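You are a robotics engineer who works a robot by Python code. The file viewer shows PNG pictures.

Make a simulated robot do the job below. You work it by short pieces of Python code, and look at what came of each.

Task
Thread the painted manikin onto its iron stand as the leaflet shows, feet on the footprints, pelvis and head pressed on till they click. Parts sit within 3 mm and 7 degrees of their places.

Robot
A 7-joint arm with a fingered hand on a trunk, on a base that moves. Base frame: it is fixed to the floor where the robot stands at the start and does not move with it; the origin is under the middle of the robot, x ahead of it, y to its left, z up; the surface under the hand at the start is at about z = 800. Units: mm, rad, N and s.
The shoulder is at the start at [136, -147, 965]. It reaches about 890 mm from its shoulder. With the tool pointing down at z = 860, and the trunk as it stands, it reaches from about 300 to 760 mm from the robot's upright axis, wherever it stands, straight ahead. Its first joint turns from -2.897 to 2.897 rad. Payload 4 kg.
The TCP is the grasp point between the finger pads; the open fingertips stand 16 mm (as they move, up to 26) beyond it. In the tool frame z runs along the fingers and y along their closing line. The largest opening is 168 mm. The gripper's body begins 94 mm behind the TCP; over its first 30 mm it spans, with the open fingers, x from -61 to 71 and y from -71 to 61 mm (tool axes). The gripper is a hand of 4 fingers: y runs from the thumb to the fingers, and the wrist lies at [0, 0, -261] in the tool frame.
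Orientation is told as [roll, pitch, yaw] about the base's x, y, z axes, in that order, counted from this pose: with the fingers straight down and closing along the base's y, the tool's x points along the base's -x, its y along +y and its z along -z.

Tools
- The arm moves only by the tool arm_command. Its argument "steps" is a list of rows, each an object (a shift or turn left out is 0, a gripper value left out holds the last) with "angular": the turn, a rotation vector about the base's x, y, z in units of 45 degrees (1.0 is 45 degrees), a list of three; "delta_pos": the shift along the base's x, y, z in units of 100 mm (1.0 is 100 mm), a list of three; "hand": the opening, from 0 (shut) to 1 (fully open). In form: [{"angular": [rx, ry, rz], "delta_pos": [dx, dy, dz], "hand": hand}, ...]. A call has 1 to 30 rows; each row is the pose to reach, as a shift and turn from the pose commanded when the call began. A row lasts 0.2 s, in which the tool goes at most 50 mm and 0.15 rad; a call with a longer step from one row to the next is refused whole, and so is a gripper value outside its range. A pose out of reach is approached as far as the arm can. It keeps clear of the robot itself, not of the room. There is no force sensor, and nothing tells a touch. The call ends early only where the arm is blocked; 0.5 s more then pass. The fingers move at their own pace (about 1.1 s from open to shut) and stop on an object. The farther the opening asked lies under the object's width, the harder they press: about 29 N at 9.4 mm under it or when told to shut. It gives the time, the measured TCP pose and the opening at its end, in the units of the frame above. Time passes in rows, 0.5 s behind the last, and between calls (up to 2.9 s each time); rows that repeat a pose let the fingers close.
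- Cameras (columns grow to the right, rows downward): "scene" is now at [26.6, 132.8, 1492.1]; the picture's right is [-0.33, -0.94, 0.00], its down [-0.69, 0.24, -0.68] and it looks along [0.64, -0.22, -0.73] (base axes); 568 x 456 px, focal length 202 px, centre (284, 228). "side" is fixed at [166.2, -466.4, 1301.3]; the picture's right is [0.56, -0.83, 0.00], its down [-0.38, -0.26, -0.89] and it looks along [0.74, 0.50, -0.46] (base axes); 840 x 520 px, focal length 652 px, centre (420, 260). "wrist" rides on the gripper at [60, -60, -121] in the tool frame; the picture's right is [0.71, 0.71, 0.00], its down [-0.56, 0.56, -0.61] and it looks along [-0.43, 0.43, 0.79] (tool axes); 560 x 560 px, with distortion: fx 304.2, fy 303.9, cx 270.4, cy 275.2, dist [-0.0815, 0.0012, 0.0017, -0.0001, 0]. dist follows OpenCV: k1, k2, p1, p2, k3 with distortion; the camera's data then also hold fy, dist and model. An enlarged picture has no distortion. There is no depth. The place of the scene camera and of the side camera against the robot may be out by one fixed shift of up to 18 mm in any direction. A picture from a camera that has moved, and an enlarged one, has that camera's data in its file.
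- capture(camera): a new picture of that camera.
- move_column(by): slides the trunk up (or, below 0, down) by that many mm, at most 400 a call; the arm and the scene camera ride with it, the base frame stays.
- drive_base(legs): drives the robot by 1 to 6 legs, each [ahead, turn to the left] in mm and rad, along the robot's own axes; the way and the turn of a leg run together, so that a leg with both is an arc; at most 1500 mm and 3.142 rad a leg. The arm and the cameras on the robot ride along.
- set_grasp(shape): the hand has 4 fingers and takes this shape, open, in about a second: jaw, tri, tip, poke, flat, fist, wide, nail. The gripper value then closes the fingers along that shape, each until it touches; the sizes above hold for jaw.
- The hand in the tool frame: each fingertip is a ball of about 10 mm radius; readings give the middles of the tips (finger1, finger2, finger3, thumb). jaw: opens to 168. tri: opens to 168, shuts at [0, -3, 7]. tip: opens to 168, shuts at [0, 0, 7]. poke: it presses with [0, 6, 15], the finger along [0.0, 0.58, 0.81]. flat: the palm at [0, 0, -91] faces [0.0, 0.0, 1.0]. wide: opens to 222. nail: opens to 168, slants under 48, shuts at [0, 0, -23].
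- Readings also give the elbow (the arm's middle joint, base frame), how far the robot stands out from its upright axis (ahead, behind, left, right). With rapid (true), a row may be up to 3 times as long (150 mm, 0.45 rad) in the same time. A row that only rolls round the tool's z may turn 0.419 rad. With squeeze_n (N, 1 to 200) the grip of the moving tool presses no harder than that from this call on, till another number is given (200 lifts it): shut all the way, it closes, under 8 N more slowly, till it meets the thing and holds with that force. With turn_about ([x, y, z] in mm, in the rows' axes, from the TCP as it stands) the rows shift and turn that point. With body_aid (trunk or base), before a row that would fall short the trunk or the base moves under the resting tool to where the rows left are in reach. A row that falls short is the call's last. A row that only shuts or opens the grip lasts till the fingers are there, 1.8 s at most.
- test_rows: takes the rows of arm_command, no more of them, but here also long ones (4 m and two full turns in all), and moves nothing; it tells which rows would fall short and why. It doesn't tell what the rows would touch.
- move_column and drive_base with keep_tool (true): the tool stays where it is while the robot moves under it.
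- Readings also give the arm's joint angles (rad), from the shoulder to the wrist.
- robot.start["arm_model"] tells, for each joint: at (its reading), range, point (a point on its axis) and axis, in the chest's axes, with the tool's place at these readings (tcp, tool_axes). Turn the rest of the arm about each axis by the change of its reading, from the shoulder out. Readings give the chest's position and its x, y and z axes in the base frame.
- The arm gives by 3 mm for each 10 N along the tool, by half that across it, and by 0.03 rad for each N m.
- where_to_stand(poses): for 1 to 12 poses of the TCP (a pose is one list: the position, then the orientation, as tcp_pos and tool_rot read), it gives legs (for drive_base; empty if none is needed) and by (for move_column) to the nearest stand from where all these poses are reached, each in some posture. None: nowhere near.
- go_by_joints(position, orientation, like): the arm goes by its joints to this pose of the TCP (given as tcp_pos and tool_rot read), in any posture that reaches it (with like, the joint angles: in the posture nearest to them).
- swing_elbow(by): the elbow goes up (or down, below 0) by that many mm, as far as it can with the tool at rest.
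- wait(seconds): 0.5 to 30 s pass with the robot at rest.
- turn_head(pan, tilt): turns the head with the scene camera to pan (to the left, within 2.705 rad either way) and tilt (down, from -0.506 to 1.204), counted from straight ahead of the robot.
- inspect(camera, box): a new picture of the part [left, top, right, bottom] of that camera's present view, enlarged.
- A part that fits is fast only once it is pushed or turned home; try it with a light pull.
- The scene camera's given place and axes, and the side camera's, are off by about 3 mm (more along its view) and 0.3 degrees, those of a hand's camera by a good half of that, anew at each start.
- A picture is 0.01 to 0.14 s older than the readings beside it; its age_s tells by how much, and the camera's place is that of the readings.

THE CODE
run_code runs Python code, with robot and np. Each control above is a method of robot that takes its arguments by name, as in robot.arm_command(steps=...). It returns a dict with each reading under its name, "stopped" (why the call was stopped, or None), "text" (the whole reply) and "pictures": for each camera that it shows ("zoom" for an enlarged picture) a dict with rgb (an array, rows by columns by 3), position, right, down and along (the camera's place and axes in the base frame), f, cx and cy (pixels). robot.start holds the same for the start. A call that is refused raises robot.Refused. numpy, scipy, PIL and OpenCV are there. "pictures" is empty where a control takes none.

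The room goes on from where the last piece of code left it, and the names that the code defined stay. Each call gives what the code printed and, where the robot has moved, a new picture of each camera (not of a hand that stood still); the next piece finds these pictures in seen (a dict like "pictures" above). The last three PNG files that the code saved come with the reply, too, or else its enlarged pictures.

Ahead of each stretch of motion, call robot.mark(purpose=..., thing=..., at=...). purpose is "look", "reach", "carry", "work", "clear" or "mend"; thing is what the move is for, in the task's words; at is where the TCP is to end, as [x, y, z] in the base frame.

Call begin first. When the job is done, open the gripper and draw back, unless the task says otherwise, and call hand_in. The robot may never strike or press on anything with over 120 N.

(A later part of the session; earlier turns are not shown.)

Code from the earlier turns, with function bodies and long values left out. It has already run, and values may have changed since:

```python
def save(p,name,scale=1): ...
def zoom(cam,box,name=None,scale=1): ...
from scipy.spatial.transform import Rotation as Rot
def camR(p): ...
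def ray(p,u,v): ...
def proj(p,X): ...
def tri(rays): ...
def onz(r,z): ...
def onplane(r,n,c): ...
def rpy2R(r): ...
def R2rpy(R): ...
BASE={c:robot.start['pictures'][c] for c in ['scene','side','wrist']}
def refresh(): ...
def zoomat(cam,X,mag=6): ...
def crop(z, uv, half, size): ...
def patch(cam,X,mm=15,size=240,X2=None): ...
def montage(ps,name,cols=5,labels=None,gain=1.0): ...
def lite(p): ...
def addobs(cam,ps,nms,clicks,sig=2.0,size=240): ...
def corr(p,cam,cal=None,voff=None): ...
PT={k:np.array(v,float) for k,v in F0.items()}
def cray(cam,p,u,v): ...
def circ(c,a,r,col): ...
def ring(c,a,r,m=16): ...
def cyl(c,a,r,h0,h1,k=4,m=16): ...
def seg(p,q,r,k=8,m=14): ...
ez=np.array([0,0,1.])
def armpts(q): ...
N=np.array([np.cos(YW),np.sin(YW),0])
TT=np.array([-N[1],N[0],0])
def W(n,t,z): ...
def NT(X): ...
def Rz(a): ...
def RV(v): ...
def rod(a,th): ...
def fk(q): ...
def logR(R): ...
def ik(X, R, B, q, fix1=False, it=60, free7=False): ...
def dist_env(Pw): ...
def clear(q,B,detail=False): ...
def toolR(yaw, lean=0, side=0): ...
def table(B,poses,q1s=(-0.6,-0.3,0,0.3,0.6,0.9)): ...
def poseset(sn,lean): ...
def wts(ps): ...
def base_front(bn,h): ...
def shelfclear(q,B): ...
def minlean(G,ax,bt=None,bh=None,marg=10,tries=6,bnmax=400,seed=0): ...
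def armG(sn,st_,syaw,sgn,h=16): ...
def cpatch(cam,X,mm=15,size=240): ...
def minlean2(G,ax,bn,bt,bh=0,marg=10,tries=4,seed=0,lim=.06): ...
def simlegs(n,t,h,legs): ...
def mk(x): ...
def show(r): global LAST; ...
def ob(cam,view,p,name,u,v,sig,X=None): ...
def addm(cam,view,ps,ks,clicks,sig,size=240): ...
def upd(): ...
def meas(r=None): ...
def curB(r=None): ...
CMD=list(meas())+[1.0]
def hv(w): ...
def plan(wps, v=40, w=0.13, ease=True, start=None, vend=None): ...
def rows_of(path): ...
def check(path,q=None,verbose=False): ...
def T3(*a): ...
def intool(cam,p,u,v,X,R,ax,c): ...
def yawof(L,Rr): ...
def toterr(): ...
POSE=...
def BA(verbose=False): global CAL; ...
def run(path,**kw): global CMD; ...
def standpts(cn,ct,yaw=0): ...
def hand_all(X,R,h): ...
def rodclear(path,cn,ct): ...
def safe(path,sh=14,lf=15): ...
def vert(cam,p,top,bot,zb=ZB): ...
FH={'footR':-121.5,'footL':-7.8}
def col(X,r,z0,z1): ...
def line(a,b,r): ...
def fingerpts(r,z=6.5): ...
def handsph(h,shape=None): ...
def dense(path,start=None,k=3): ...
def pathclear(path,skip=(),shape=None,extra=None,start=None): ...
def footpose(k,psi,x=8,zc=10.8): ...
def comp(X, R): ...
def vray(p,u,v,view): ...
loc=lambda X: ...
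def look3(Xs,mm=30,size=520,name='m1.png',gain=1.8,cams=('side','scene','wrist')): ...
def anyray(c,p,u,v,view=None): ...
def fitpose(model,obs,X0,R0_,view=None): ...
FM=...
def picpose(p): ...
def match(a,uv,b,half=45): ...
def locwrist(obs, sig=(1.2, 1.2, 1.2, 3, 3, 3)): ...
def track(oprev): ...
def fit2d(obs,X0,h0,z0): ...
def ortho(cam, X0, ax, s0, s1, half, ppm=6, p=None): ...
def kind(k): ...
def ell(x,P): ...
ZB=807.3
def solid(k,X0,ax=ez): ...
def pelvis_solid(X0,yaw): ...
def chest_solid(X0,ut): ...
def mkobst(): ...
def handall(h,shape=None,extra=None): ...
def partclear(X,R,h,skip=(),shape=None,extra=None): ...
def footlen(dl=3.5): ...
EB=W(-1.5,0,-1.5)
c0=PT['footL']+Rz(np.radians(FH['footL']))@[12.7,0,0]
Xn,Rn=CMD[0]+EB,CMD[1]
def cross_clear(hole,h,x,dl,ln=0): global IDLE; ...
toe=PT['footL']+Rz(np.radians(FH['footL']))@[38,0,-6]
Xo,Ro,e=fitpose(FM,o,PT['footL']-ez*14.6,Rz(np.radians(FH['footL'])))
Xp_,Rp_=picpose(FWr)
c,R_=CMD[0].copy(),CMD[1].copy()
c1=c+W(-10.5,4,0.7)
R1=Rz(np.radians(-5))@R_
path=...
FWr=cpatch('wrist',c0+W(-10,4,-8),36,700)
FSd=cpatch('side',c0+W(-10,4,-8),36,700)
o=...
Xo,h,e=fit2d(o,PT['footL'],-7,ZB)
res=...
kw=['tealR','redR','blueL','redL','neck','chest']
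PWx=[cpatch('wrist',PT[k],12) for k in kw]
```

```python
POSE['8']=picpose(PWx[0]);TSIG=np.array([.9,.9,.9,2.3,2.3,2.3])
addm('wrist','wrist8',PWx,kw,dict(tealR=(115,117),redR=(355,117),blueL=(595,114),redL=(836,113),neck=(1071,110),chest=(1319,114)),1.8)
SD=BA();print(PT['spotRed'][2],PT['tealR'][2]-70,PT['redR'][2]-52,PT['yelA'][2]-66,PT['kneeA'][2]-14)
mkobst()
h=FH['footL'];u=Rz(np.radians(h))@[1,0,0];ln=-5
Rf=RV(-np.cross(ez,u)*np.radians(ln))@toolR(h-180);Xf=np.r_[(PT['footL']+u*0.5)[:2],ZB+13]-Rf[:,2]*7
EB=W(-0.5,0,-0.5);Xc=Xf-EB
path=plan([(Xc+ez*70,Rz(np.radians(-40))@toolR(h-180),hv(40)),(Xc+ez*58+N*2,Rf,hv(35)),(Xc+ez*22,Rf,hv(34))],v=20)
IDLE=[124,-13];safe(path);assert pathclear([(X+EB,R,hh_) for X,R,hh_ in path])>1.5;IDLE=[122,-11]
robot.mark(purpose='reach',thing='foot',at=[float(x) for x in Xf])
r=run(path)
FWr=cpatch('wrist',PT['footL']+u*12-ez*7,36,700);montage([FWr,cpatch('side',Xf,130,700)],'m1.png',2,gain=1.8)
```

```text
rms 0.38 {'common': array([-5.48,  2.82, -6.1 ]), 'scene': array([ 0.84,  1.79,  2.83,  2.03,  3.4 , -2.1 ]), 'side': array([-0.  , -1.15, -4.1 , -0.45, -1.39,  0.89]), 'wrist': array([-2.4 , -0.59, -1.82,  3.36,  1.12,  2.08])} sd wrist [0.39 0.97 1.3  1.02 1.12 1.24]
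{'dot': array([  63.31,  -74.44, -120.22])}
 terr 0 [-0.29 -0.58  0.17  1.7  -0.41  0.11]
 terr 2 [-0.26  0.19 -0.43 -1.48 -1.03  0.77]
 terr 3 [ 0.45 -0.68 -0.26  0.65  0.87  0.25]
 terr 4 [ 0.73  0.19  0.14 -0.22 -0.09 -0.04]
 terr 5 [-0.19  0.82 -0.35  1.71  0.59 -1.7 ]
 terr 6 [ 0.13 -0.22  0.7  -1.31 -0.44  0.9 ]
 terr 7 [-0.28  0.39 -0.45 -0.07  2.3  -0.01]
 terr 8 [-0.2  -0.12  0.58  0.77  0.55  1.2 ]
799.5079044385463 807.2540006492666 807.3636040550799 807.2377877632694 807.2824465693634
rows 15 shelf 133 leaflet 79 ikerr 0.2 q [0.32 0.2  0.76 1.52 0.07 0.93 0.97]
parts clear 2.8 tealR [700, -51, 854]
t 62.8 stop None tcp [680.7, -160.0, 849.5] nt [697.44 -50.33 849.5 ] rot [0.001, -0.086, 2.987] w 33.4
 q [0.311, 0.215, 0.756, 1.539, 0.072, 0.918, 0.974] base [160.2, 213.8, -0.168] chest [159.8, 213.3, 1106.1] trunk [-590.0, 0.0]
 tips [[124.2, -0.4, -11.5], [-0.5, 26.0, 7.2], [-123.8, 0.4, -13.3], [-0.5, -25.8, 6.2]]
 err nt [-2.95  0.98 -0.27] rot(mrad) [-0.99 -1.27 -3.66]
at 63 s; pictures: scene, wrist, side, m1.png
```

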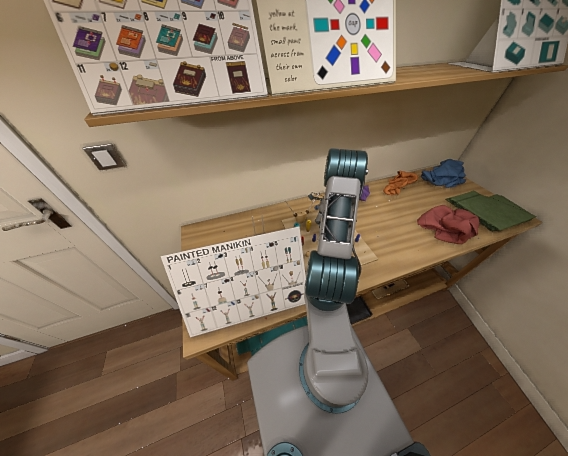

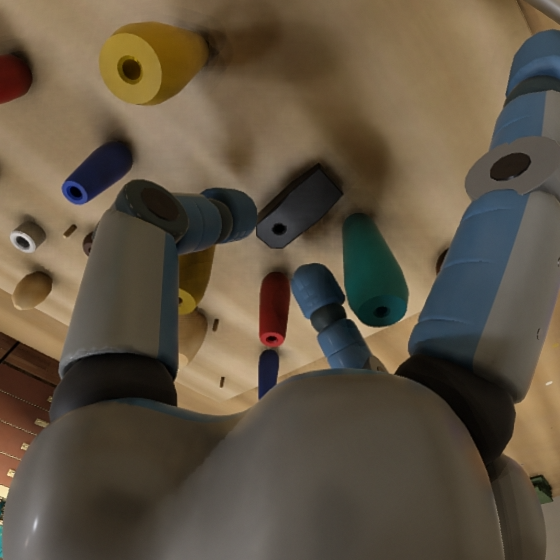

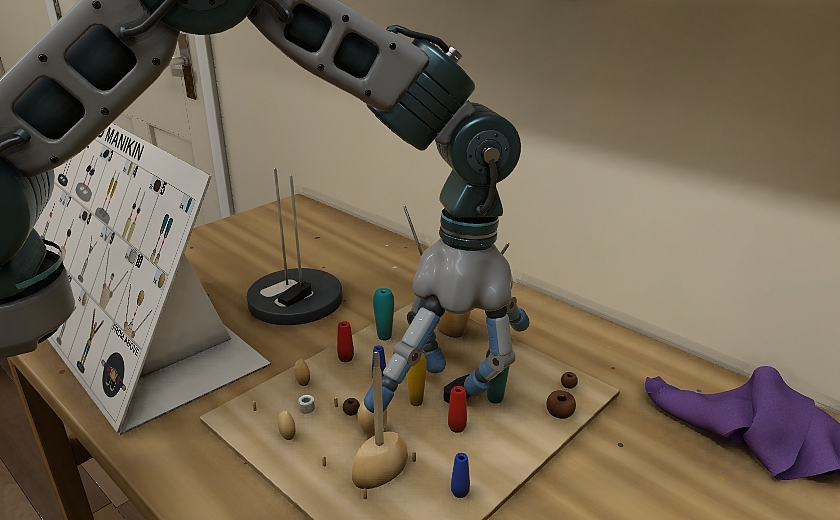

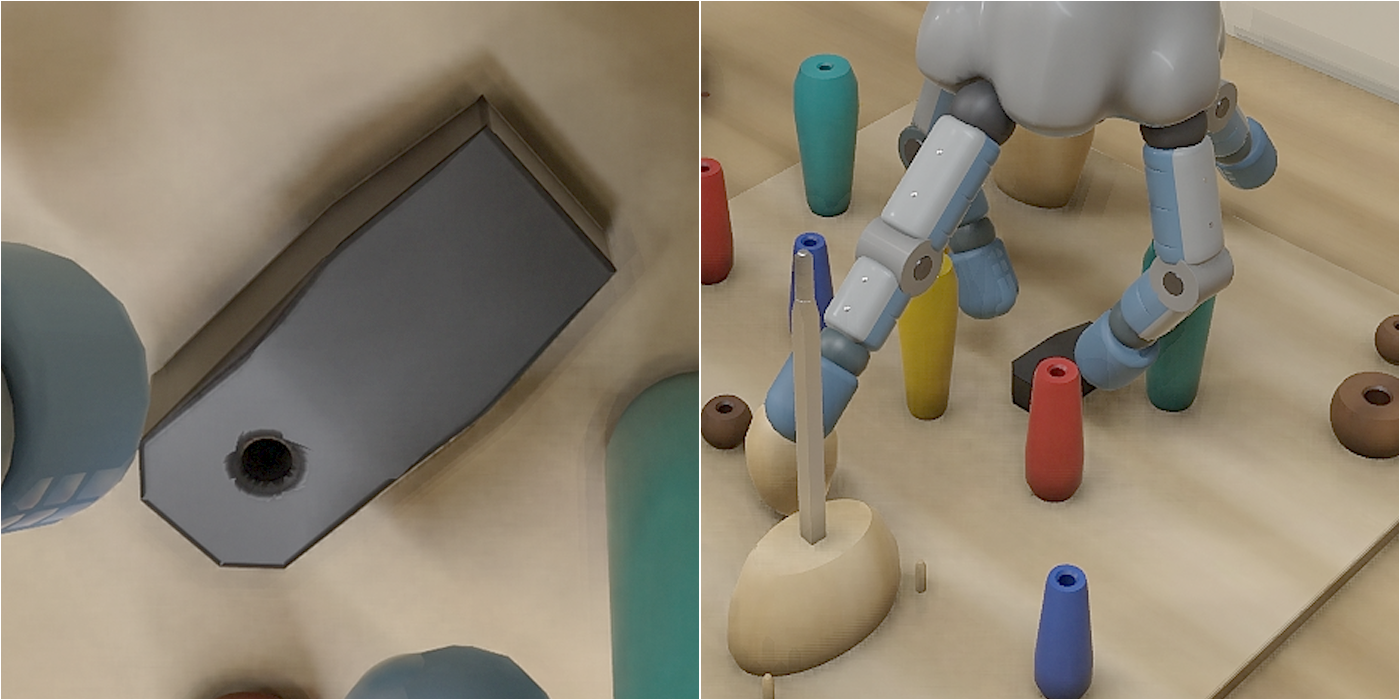

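```python
Rh=Rz(np.radians(FH['footL']));P0=PT['footL']-ez*14.6
o=[(FWr,P0+Rh@FM[k],u_,v_) for k,u_,v_ in [('toeBL',483,95),('toeTL',487,125),('toeTR',617,269),('h1TR',286,567),('h2TR',222,565),('h2TL',142,499),('h1TL',139,445)]]
Xa,Ra,x,e=locwrist(o);d=Xf-Xa;print(NT(Xa),x,e,NT(d))
assert np.abs(d[:2]).max()<4
c=CMD[0]+d*[1,1,0];R_=CMD[1];dz=d[2]-0.5
r=run([(c+ez*dz*.5,R_,hv(34)),(c+ez*dz*.85,R_,hv(34)),(c+ez*dz,R_,hv(34)),(c+ez*dz,R_,0.0)],squeeze_n=6)
X,R=picpose(BASE['wrist']);FWr=cpatch('wrist',X+R@[12,0,10],36,700);montage([FWr,cpatch('side',Xf,130,700)],'m1.png',2,gain=1.8)
```

```text
[698.93 -50.23 850.59] [ 0.99  1.01 -0.63 -0.02 -0.17 -0.85] [0.25 0.48 0.37 0.7  0.56 0.4  0.74] [  0.96  -1.07 -23.32]
t 64.5 stop None tcp [683.2, -163.3, 827.6] nt [700.43 -53.19 827.6 ] rot [-0.003, -0.084, 2.987] w 14.8
 q [0.314, 0.215, 0.815, 1.522, 0.065, 0.876, 0.977] base [160.2, 213.8, -0.168] chest [159.5, 213.5, 1106.1] trunk [-590.0, 0.0]
 tips [[124.2, -0.4, -11.5], [-0.9, 20.6, 7.6], [-123.8, 0.4, -13.3], [0.4, -17.7, 8.1]]
 err nt [-0.93 -0.82  1.65] rot(mrad) [ 3.01 -3.25 -4.  ]
at 65 s; pictures: scene, wrist, side, m1.png
```

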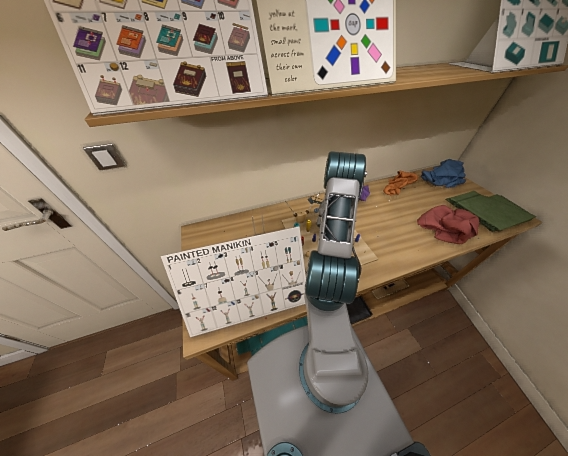

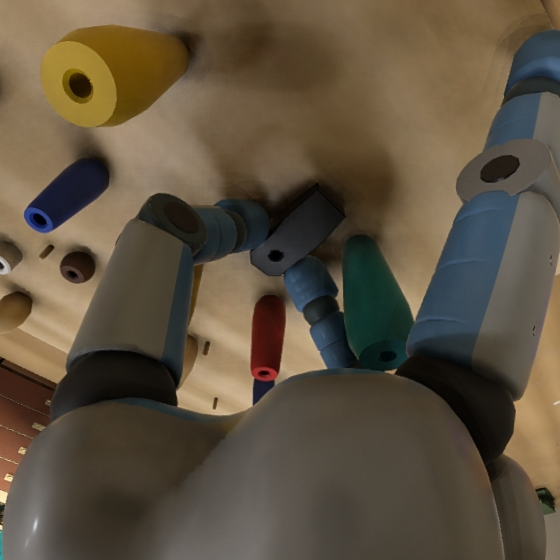

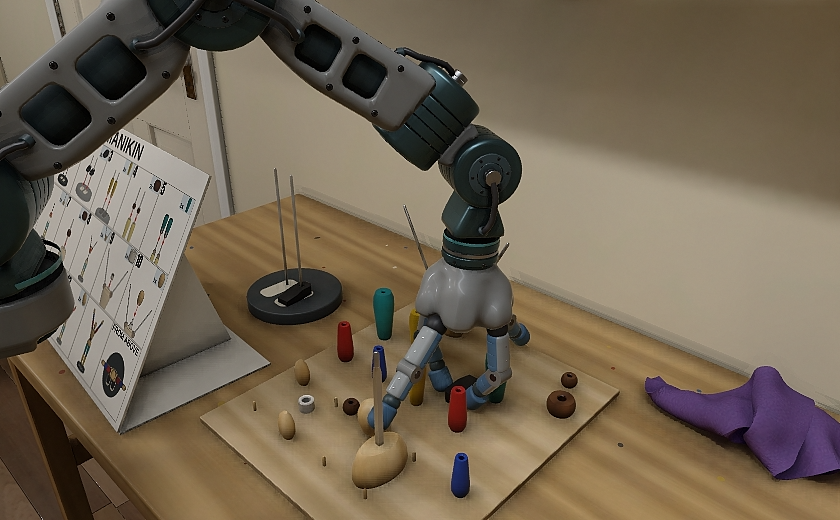

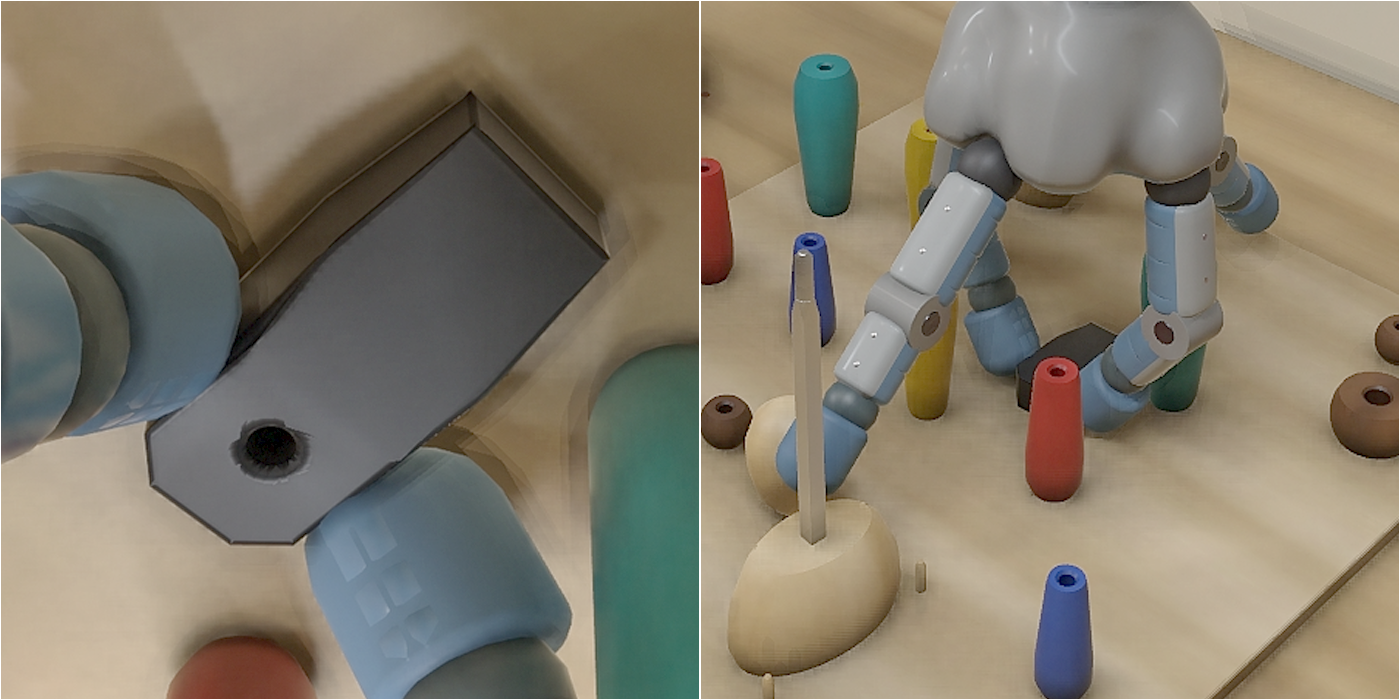

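```python
robot.mark(purpose='carry',thing='foot',at=[float(x) for x in PT['rodL']+ez*12])
c,R_=CMD[0].copy(),CMD[1].copy()
r=run([(c+ez*2,R_,0.),(c+ez*6,R_,0.),(c+ez*14,R_,0.),(c+ez*25,R_,0.)])
X,R=picpose(BASE['wrist']);FWr=cpatch('wrist',X+R@[-12,0,10],36,700);montage([FWr,cpatch('side',X,50,700)],'m1.png',2,gain=1.8)
```

```text
t 65.9 stop None tcp [681.4, -161.1, 850.8] nt [698.3 -51.3 850.8] rot [0.0, -0.085, 2.986] w 19.2
 q [0.311, 0.216, 0.757, 1.531, 0.072, 0.925, 0.972] base [160.2, 213.8, -0.168] chest [159.9, 213.1, 1106.0] trunk [-590.0, 0.0]
 tips [[106.0, 0.1, 0.6], [0.0, 19.7, 6.6], [-104.1, 0.1, 1.5], [0.2, -18.6, 6.9]]
 err nt [-3.05  1.07 -0.15] rot(mrad) [ 0.01 -2.27 -4.75]
at 66 s; pictures: scene, wrist, side, m1.png
```

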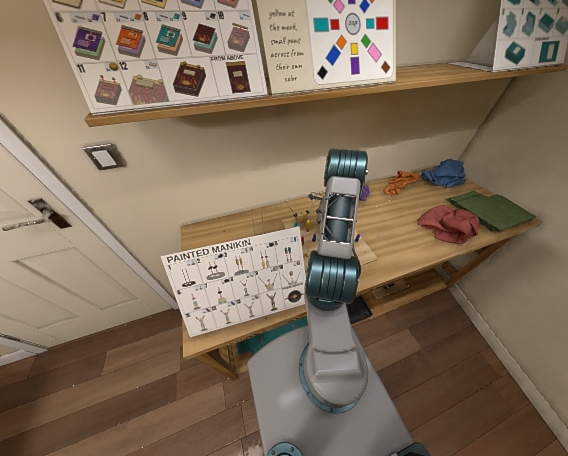

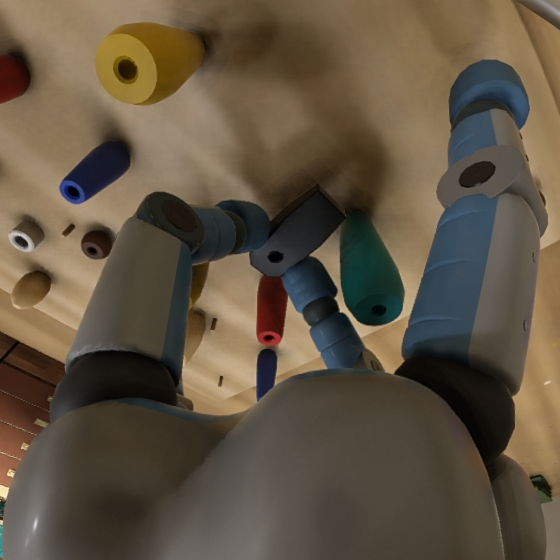

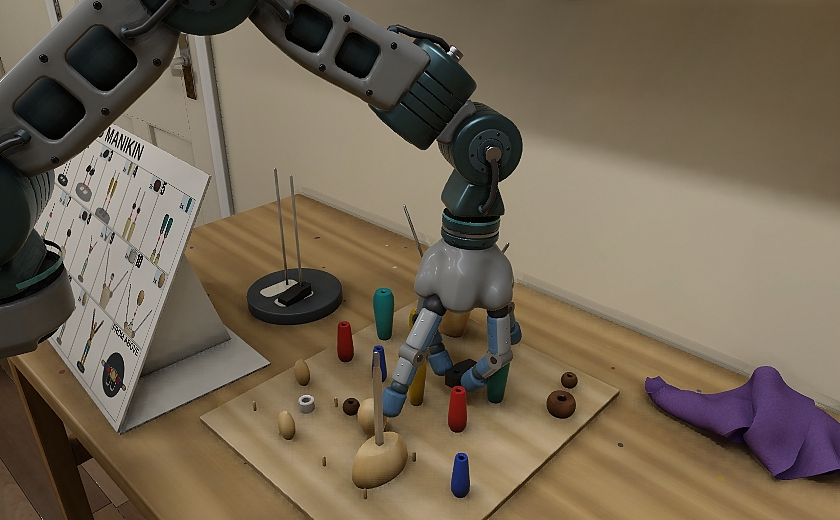

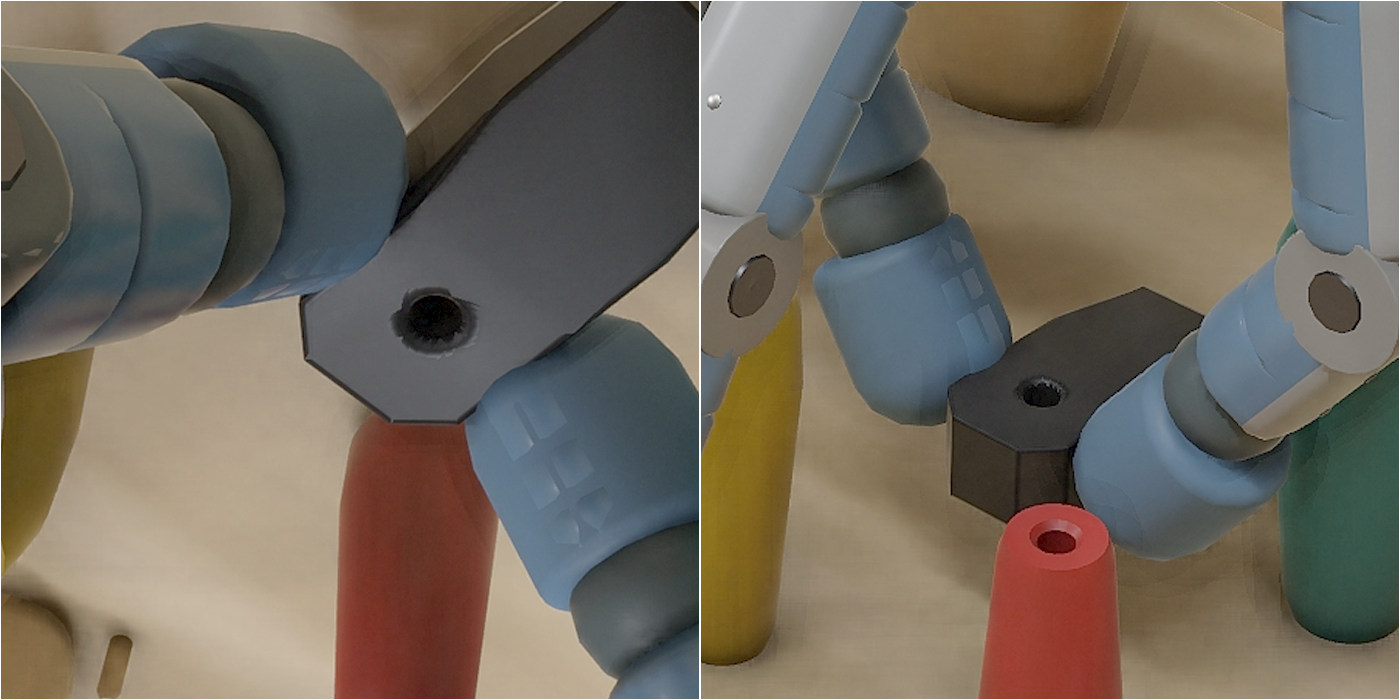

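```python
Xp_,Rp_=picpose(BASE['wrist']);FWr=cpatch('wrist',Xp_+Rp_@[12,0,10],36,700);FSd=cpatch('side',X,50,700);montage([FWr],'m2.png',1,gain=1.8)
hb0=np.array([0,0,20.]);Rf0=Rp_.T@Rz(np.radians(FH['footL']))
Rtt=Rz(np.radians(yawof(PT['rodL'],PT['rodR'])+180))@Rf0.T;Xt=PT['rodL']+ez*5.5-Rtt@hb0
print(NT(Xt),np.degrees(R2rpy(Rtt)))
c,R_=CMD[0].copy(),CMD[1].copy()
def Rint(s): return RV(logR(Rtt@(Rz(np.radians(177))@R_).T)*s)@Rz(np.radians(177*s))@R_
path=plan([(c+ez*45-N*8,R_,0),(c+ez*105-N*20+TT*4,Rz(np.radians(-3))@R_,0),(W(685,-35,1000),Rint(.06),0),(W(715,80,1030),Rint(.5),0),(W(720,220,1036),Rint(.88),0),(Xt+ez*7-TT*10,Rtt,0),(Xt-W(0,-.5,-1),Rtt,0)],v=38,w=.142)
for IDLE in ([106,0],[96,5]): pathclear(path[:-1],('rodL',),extra=[15,0,14,14])
IDLE=[106,0];safe(path,lf=10);IDLE=[122,-11];print(dist_env(handsph(hv(30))@Rtt.T+Xt-ez*12))
```

```text
[ 715.02  294.85 1026.11] [  0.01  -4.9  -11.69]
parts clear -0.7 chest [682, -44, 980]
parts clear 4.6 tealR [700, -52, 857]
rows 27 shelf 44 leaflet 42 ikerr 0.2 q [ 0.23 -0.53  0.18  1.77  0.06  1.12 -1.29]
(np.float64(243.5554316477084), np.float64(48.64442557569924))
at 66 s; pictures: m2.png
```

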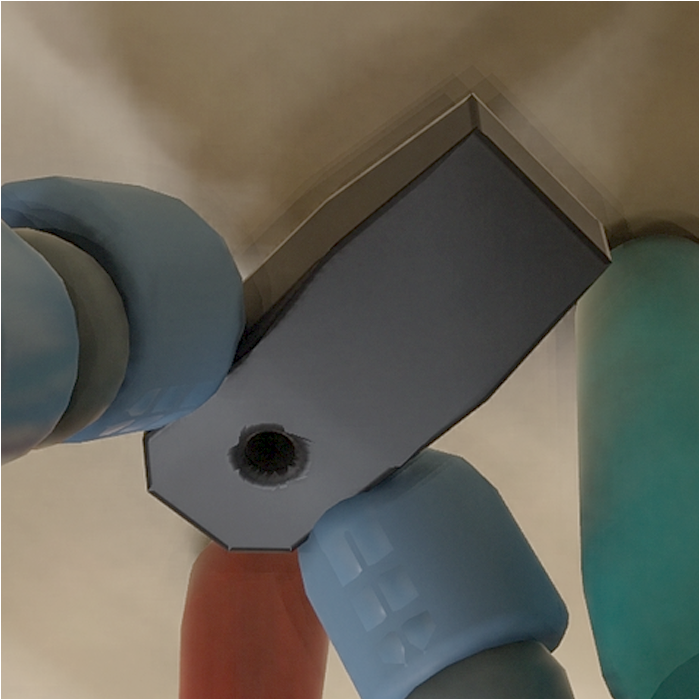

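```python
obsW=[('wrist',FWr,k,u_,v_,.2) for k,u_,v_ in [('toeBL',473,93),('toeTL',477,130),('toeTR',611,261),('toeBR',601,221),('h1TR',294,550),('h2TR',229,550),('h2TL',147,489),('h1TL',145,433)]]
obsS=[('side',FSd,k,u_-700,v_,1.0) for k,u_,v_ in [('toeTL',1144,287),('h1TL',948,388),('h2TL',951,421),('h2BL',951,494),('h2TR',1018,452)]]
for o in (obsW+obsS,obsW):
    Xo,Ro,e=fitpose(FM,o,Xp_+Rp_@hb0,Rz(np.radians(FH['footL'])));hb=Rp_.T@(Xo-Xp_);Rfoot=Rp_.T@Ro;print(hb,np.degrees(Rot.from_matrix(Ro).as_euler('xyz')),e)
Rtt=Rz(np.radians(yawof(PT['rodL'],PT['rodR'])+180))@Rfoot.T;Xt=PT['rodL']+ez*5.5-Rtt@hb
print(NT(Xt),np.degrees(R2rpy(Rtt)))
path=plan([(c+ez*45-N*10,R_,0),(c+ez*100-N*25+TT*6,Rz(np.radians(-5))@R_,0),(W(676,-42,1000),Rint(.0),0),(W(705,70,1030),Rint(.45),0),(W(720,220,1038),Rint(.88),0),(Xt+ez*7-TT*10,Rtt,0),(Xt-W(0,-.5,-1),Rtt,0)],v=38,w=.142)
cl=[]
for IDLE in ([106,0],[96,5]): cl.append(pathclear(path[:-1],('rodL',),extra=[15,0,14,14]))
IDLE=[106,0];safe(path,lf=10);IDLE=[122,-11];assert min(cl)>4
r=run(path)
Xp_,Rp_=picpose(BASE['wrist']);FWr=cpatch('wrist',Xp_+Rp_@[12,0,10],36,700);FSd=cpatch('side',Xp_+Rp_@[12,0,14],36,700);montage([FWr,FSd],'m2.png',2,gain=1.8)
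kw=['rodL','rodR','baseL','spotW2','spotB','spotDark','armL'];PW=[cpatch('wrist',PT[k],12) for k in kw];montage(PW,'m1.png',7,kw,gain=1.4)
```

```text
[-0.28  1.77 19.95] [-0.88  0.27 -6.88] [0.02 0.24 0.08 0.17 0.25 0.28 0.25 0.46 1.27 0.99 1.39 1.35 1.08]
[-0.33  1.91 20.1 ] [-1.06  0.39 -6.86] [0.04 0.25 0.08 0.2  0.21 0.27 0.31 0.42]
[ 714.69  293.39 1026.22] [ -1.06  -4.55 -13.38]
parts clear 4.8 tealR [700, -52, 857]
parts clear 4.8 tealR [700, -52, 857]
rows 28 shelf 45 leaflet 42 ikerr 0.2 q [ 0.21 -0.53  0.18  1.76  0.11  1.13 -1.29]
t 71.9 stop None tcp [750.9, 175.9, 1025.7] nt [ 713.63  292.45 1025.7 ] rot [-0.02, -0.082, -0.238] w 19.2
 q [0.213, -0.538, 0.18, 1.766, 0.117, 1.127, -1.29] base [160.2, 213.8, -0.168] chest [159.9, 213.5, 1106.2] trunk [-590.0, 0.0]
 tips [[97.2, 0.2, 5.2], [0.0, 19.7, 6.6], [-98.9, 0.3, 5.4], [0.6, -17.0, 6.2]]
 err nt [-1.06 -1.44 -1.52] rot(mrad) [-1.62 -2.4  -4.51]
at 72 s; pictures: scene, wrist, side, m2.png, m1.png
```

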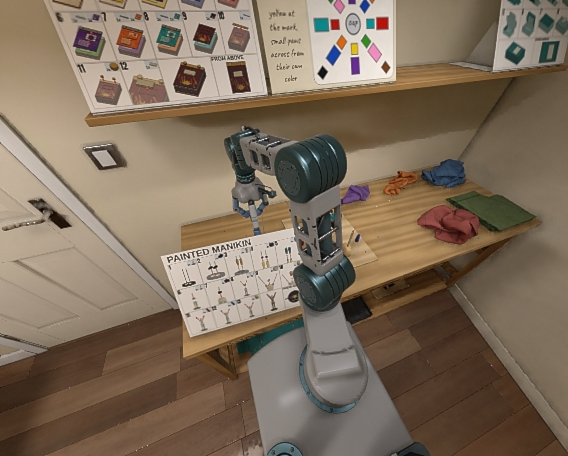

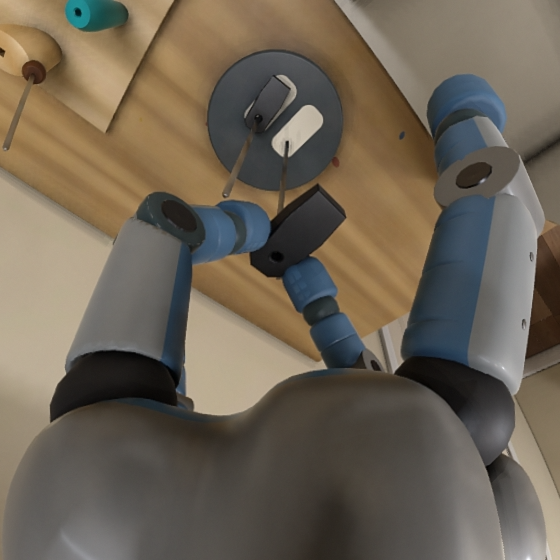

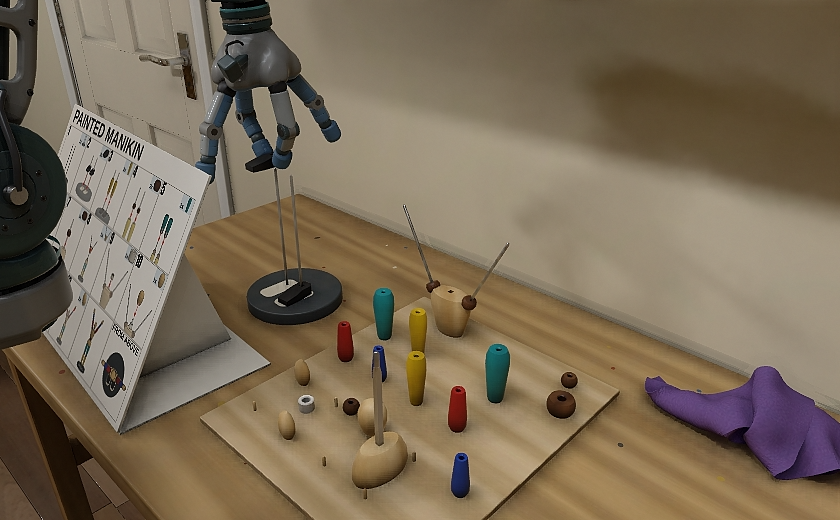

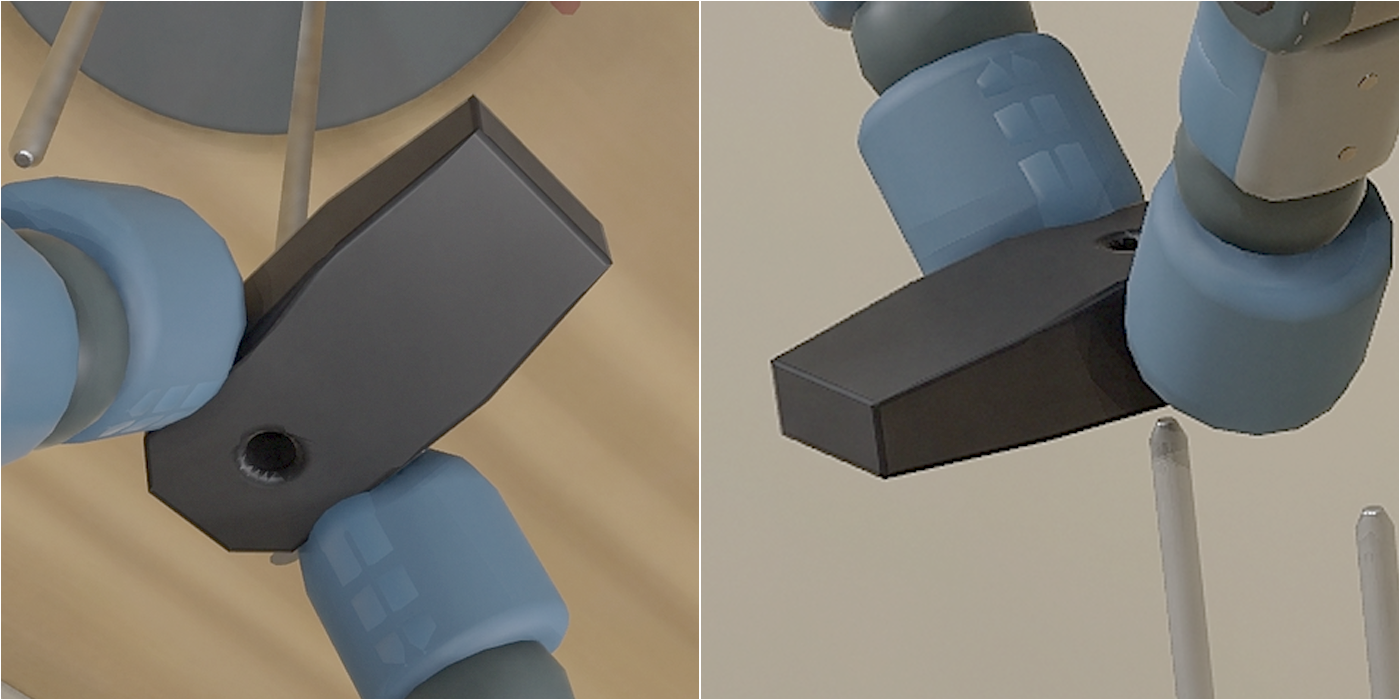

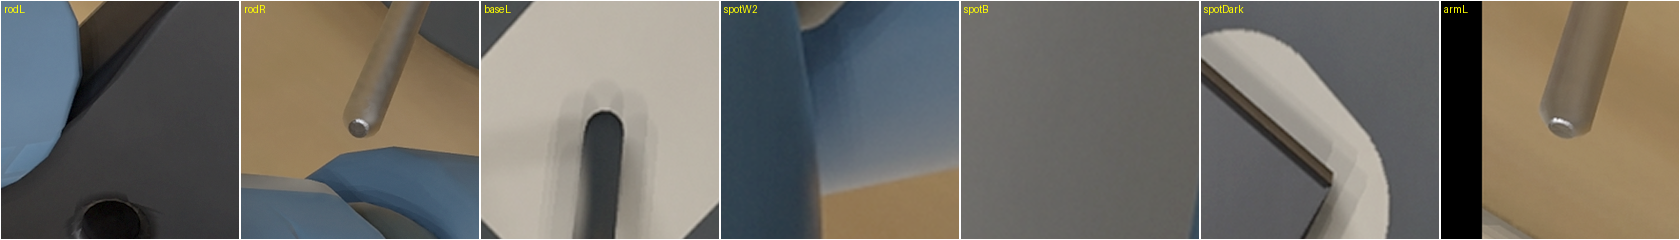

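```python
def wobs(ps,ks,clicks,size=240): return [(ps[ks.index(k)],PT[k],uv[0]%size,uv[1]%size) for k,uv in clicks.items()]
o7=wobs(PW,kw,dict(rodR=(358,129),baseL=(603,130),armL=(1560,127)))
Xa,Ra,x,e=locwrist(o7);print(x,e,'hole-rod',NT(Xa+Ra@hb-PT['rodL']),np.degrees(Rot.from_matrix(Ra@Rfoot).as_euler('xyz')))
for k,u_,v_ in [('toeTR',771,362),('toeTL',876,406),('toeBR',782,434),('toeBL',885,478)]:
    print(k,(proj(corr(FSd,'side'),Xa+Ra@(hb+Rfoot@FM[k]))-[u_-700,v_])/9.7)
print((proj(corr(FSd,'side'),PT['rodL'])-[465,421])/9.7)
```

```text
[-0.59 -0.21 -0.72 -1.59 -0.53  0.25] [0.3  0.39 0.13] hole-rod [-2.06 -1.59  6.04] [  0.07   0.06 168.54]
toeTR [0.   0.38]
toeTL [-0.07  0.56]
toeBR [-0.18  0.36]
toeBL [-0.08  0.63]
[0.01 0.06]
at 72 s; pictures: none, as the robot has not moved
```

```python
c=CMD[0]+W(2.0,1.55,0);R_=CMD[1].copy()
r=run([(c-ez*1.5,R_,0),(c-ez*4,R_,0),(c-ez*7.5,R_,0),(c-ez*11,R_,0),(c-ez*14.5,R_,0)])
o8=track(o7);Xa,Ra,x,e=locwrist(o8);print(len(o8),e,'hole-rod',NT(Xa+Ra@hb-PT['rodL']),np.degrees(Rot.from_matrix(Ra@Rfoot).as_euler('xyz')))
Xp_,Rp_=picpose(BASE['wrist']);FWr=cpatch('wrist',Xp_+Rp_@[12,0,10],36,700);FSd=cpatch('side',Xp_+Rp_@[12,0,14],36,700);montage([FWr,FSd],'m2.png',2,gain=1.8)
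```

```text
t 73.3 stop None tcp [752.3, 177.8, 1013.9] nt [ 714.71  294.54 1013.9 ] rot [-0.019, -0.082, -0.239] w 19.2
 q [0.213, -0.538, 0.201, 1.785, 0.105, 1.086, -1.274] base [160.2, 213.8, -0.168] chest [159.9, 213.3, 1106.2] trunk [-590.0, 0.0]
 tips [[97.2, 0.2, 5.2], [0.0, 19.7, 6.6], [-98.9, 0.3, 5.4], [0.6, -17.0, 6.2]]
 err nt [-1.98 -0.89  1.18] rot(mrad) [-0.63 -2.48 -5.43]
1 [0.13] hole-rod [-0.33  0.75 -7.3 ] [  0.07   0.12 168.44]
at 73 s; pictures: scene, wrist, side, m2.png
```

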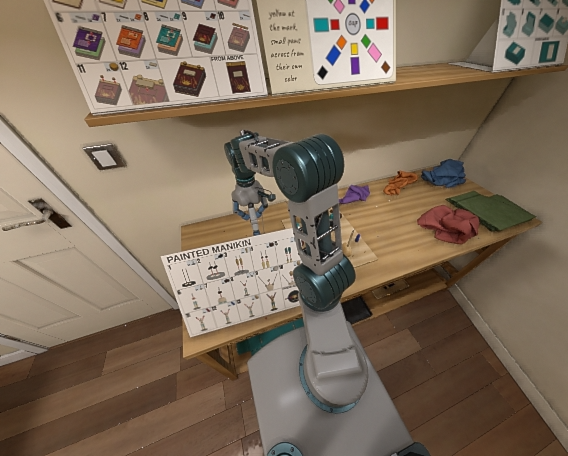

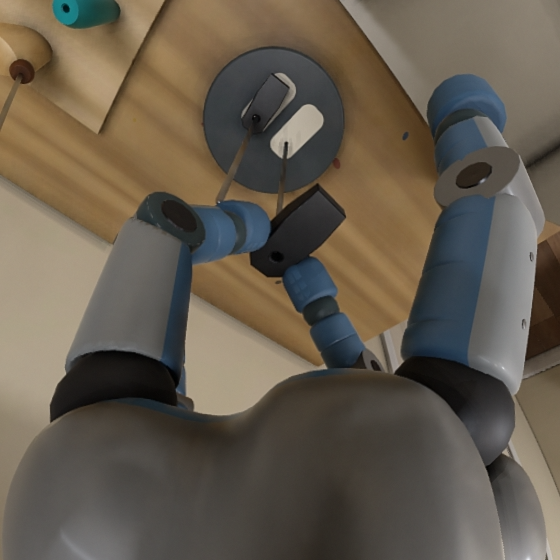

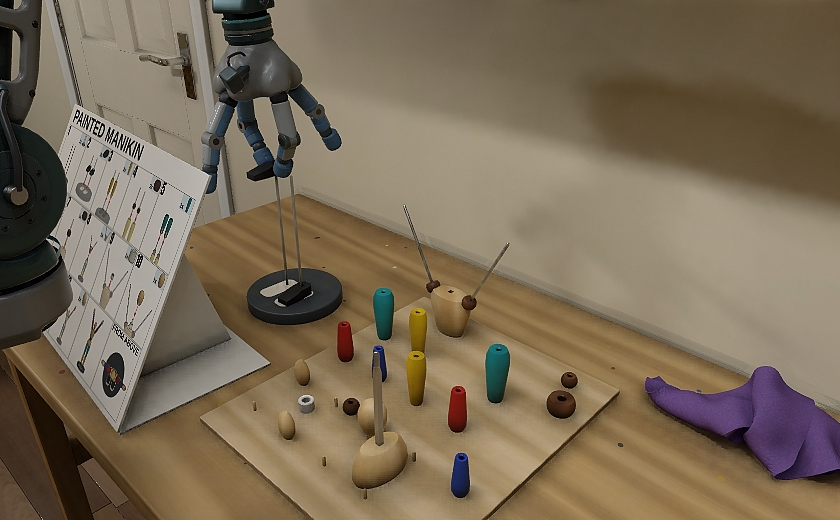

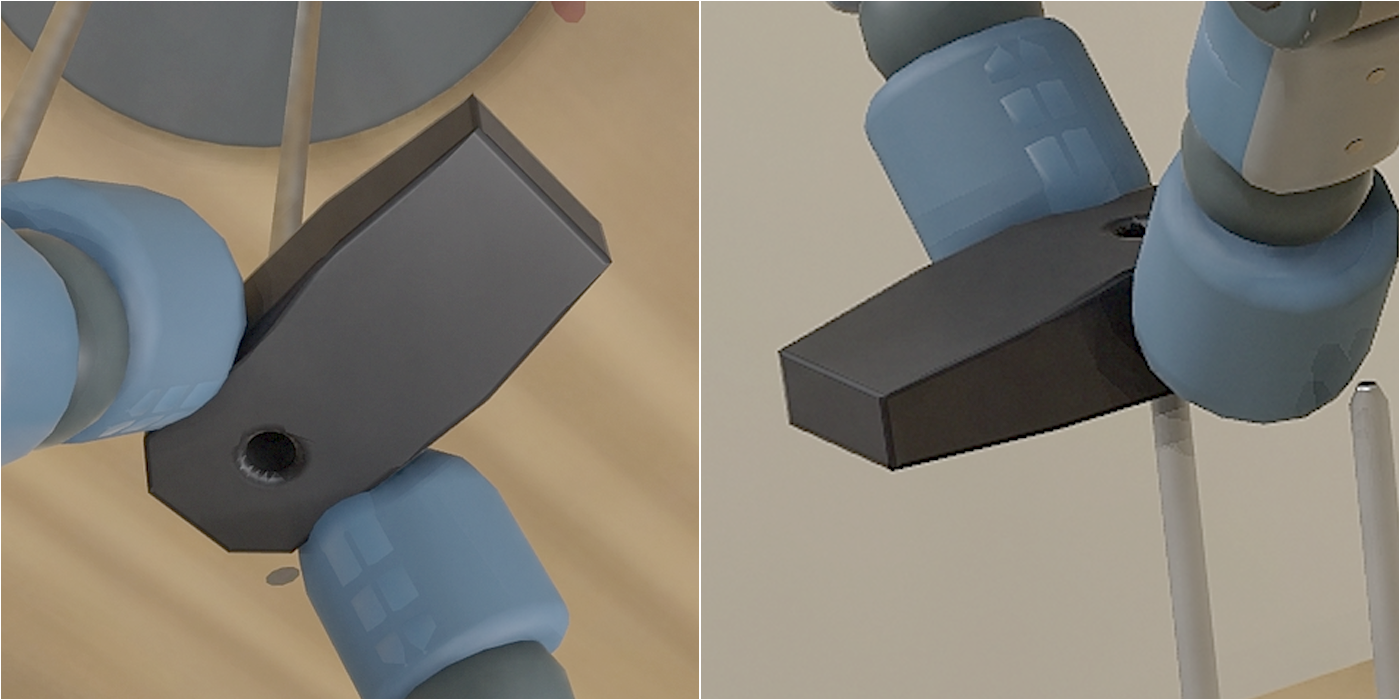

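```python
robot.mark(purpose='clear',thing='foot',at=[float(x) for x in Xa])
c=CMD[0].copy()
r=run([(c-ez*1,R_,0),(c-ez*1,R_,hv(28))])
L3=look3(PT['baseR']+ez*8-N*10+TT*19,50,cams=('side','wrist'),size=700)
```

```text
t 74.5 stop None tcp [752.3, 177.8, 1011.3] nt [ 714.71  294.54 1011.3 ] rot [-0.019, -0.082, -0.239] w 29.3
 q [0.213, -0.538, 0.202, 1.789, 0.105, 1.082, -1.274] base [160.2, 213.8, -0.168] chest [159.8, 213.3, 1106.2] trunk [-590.0, 0.0]
 tips [[114.9, 0.2, -5.1], [-0.2, 23.7, 5.7], [-115.4, 0.0, -5.2], [0.4, -23.5, 7.2]]
 err nt [-1.98 -0.89 -0.42] rot(mrad) [-0.63 -2.48 -5.43]
at 75 s; pictures: scene, wrist, side, m1.png
```

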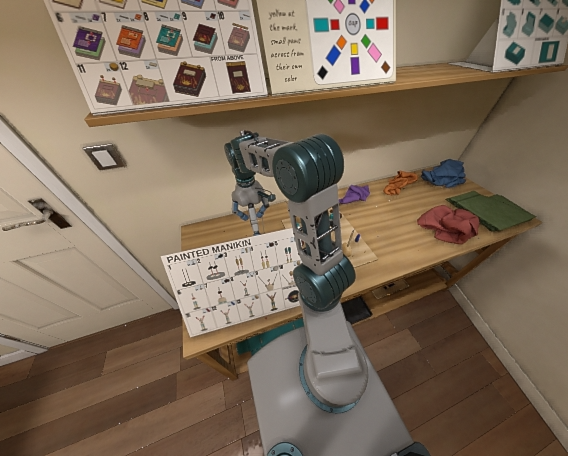

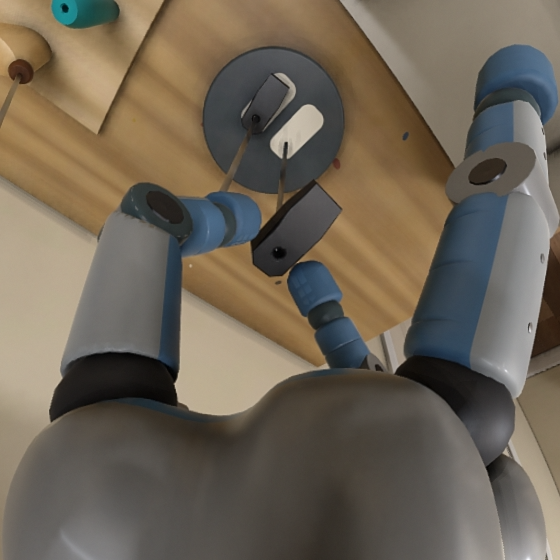

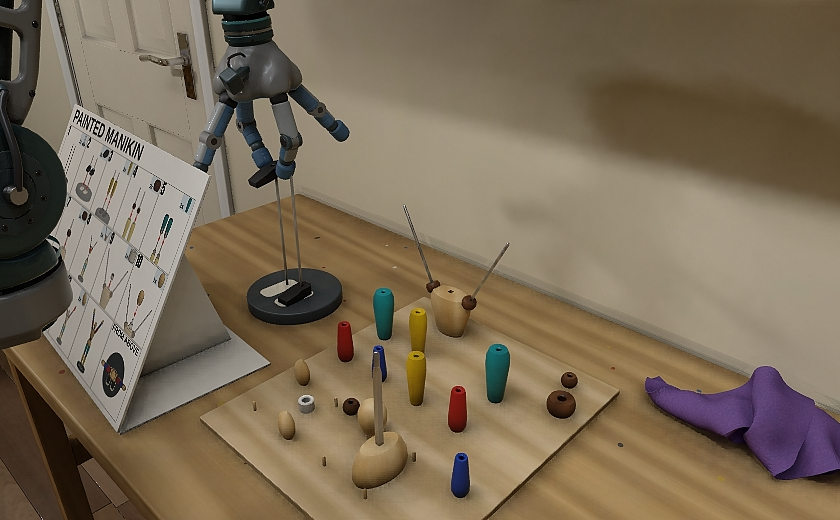

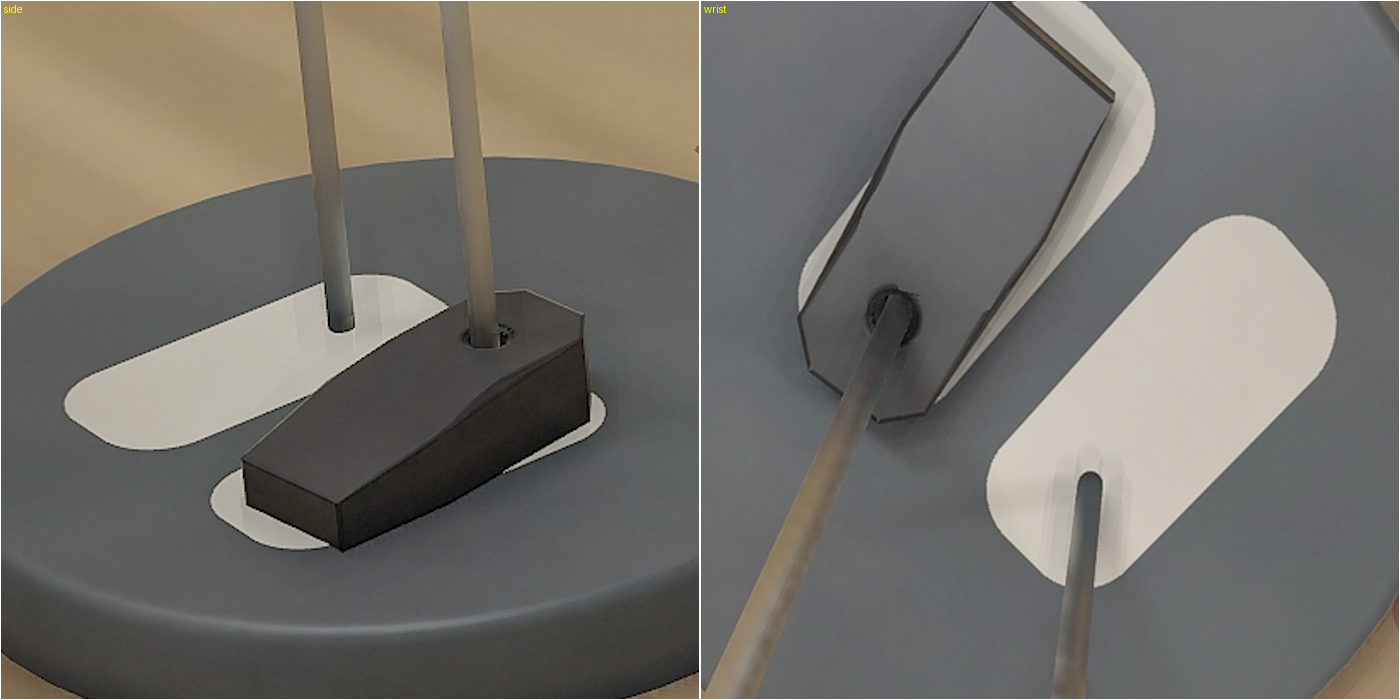

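```python
Xp_,Rp_=picpose(BASE['wrist']);FSd=cpatch('side',PT['rodL']-N*10,36,700);montage([FSd,cpatch('wrist',PT['rodL']-N*10,36,700)],'m2.png',2,gain=1.8)
robot.mark(purpose='mend',thing='foot',at=[float(x) for x in Xa+N*5])
c=CMD[0].copy();c1=c+N*5+TT*1.5
r=run([(c+ez*10,R_,hv(28)),(c+ez*23+N*2,R_,hv(28)),(c1+ez*25,R_,hv(11)),(c1+ez*20,R_,hv(11)),(c1+ez*15,R_,hv(11)),(c1+ez*10,R_,hv(11)),(c1+ez*5,R_,hv(11))])
L3=look3(PT['baseR']+ez*8-N*10+TT*19,50,cams=('side','wrist'),size=700)
```

```text
t 76.5 stop None tcp [759.0, 179.6, 1014.1] nt [ 721.04  297.38 1014.1 ] rot [-0.019, -0.082, -0.239] w 13.0
 q [0.204, -0.527, 0.215, 1.756, 0.108, 1.101, -1.279] base [160.2, 213.8, -0.168] chest [159.8, 213.4, 1106.2] trunk [-590.0, 0.0]
 tips [[119.1, -0.7, -10.5], [-0.2, 11.1, 3.7], [-120.8, 0.2, -10.5], [0.2, -11.5, 5.4]]
 err nt [-0.65  0.44 -2.62] rot(mrad) [-0.63 -2.48 -5.43]
at 76 s; pictures: scene, wrist, side, m2.png, m1.png
```

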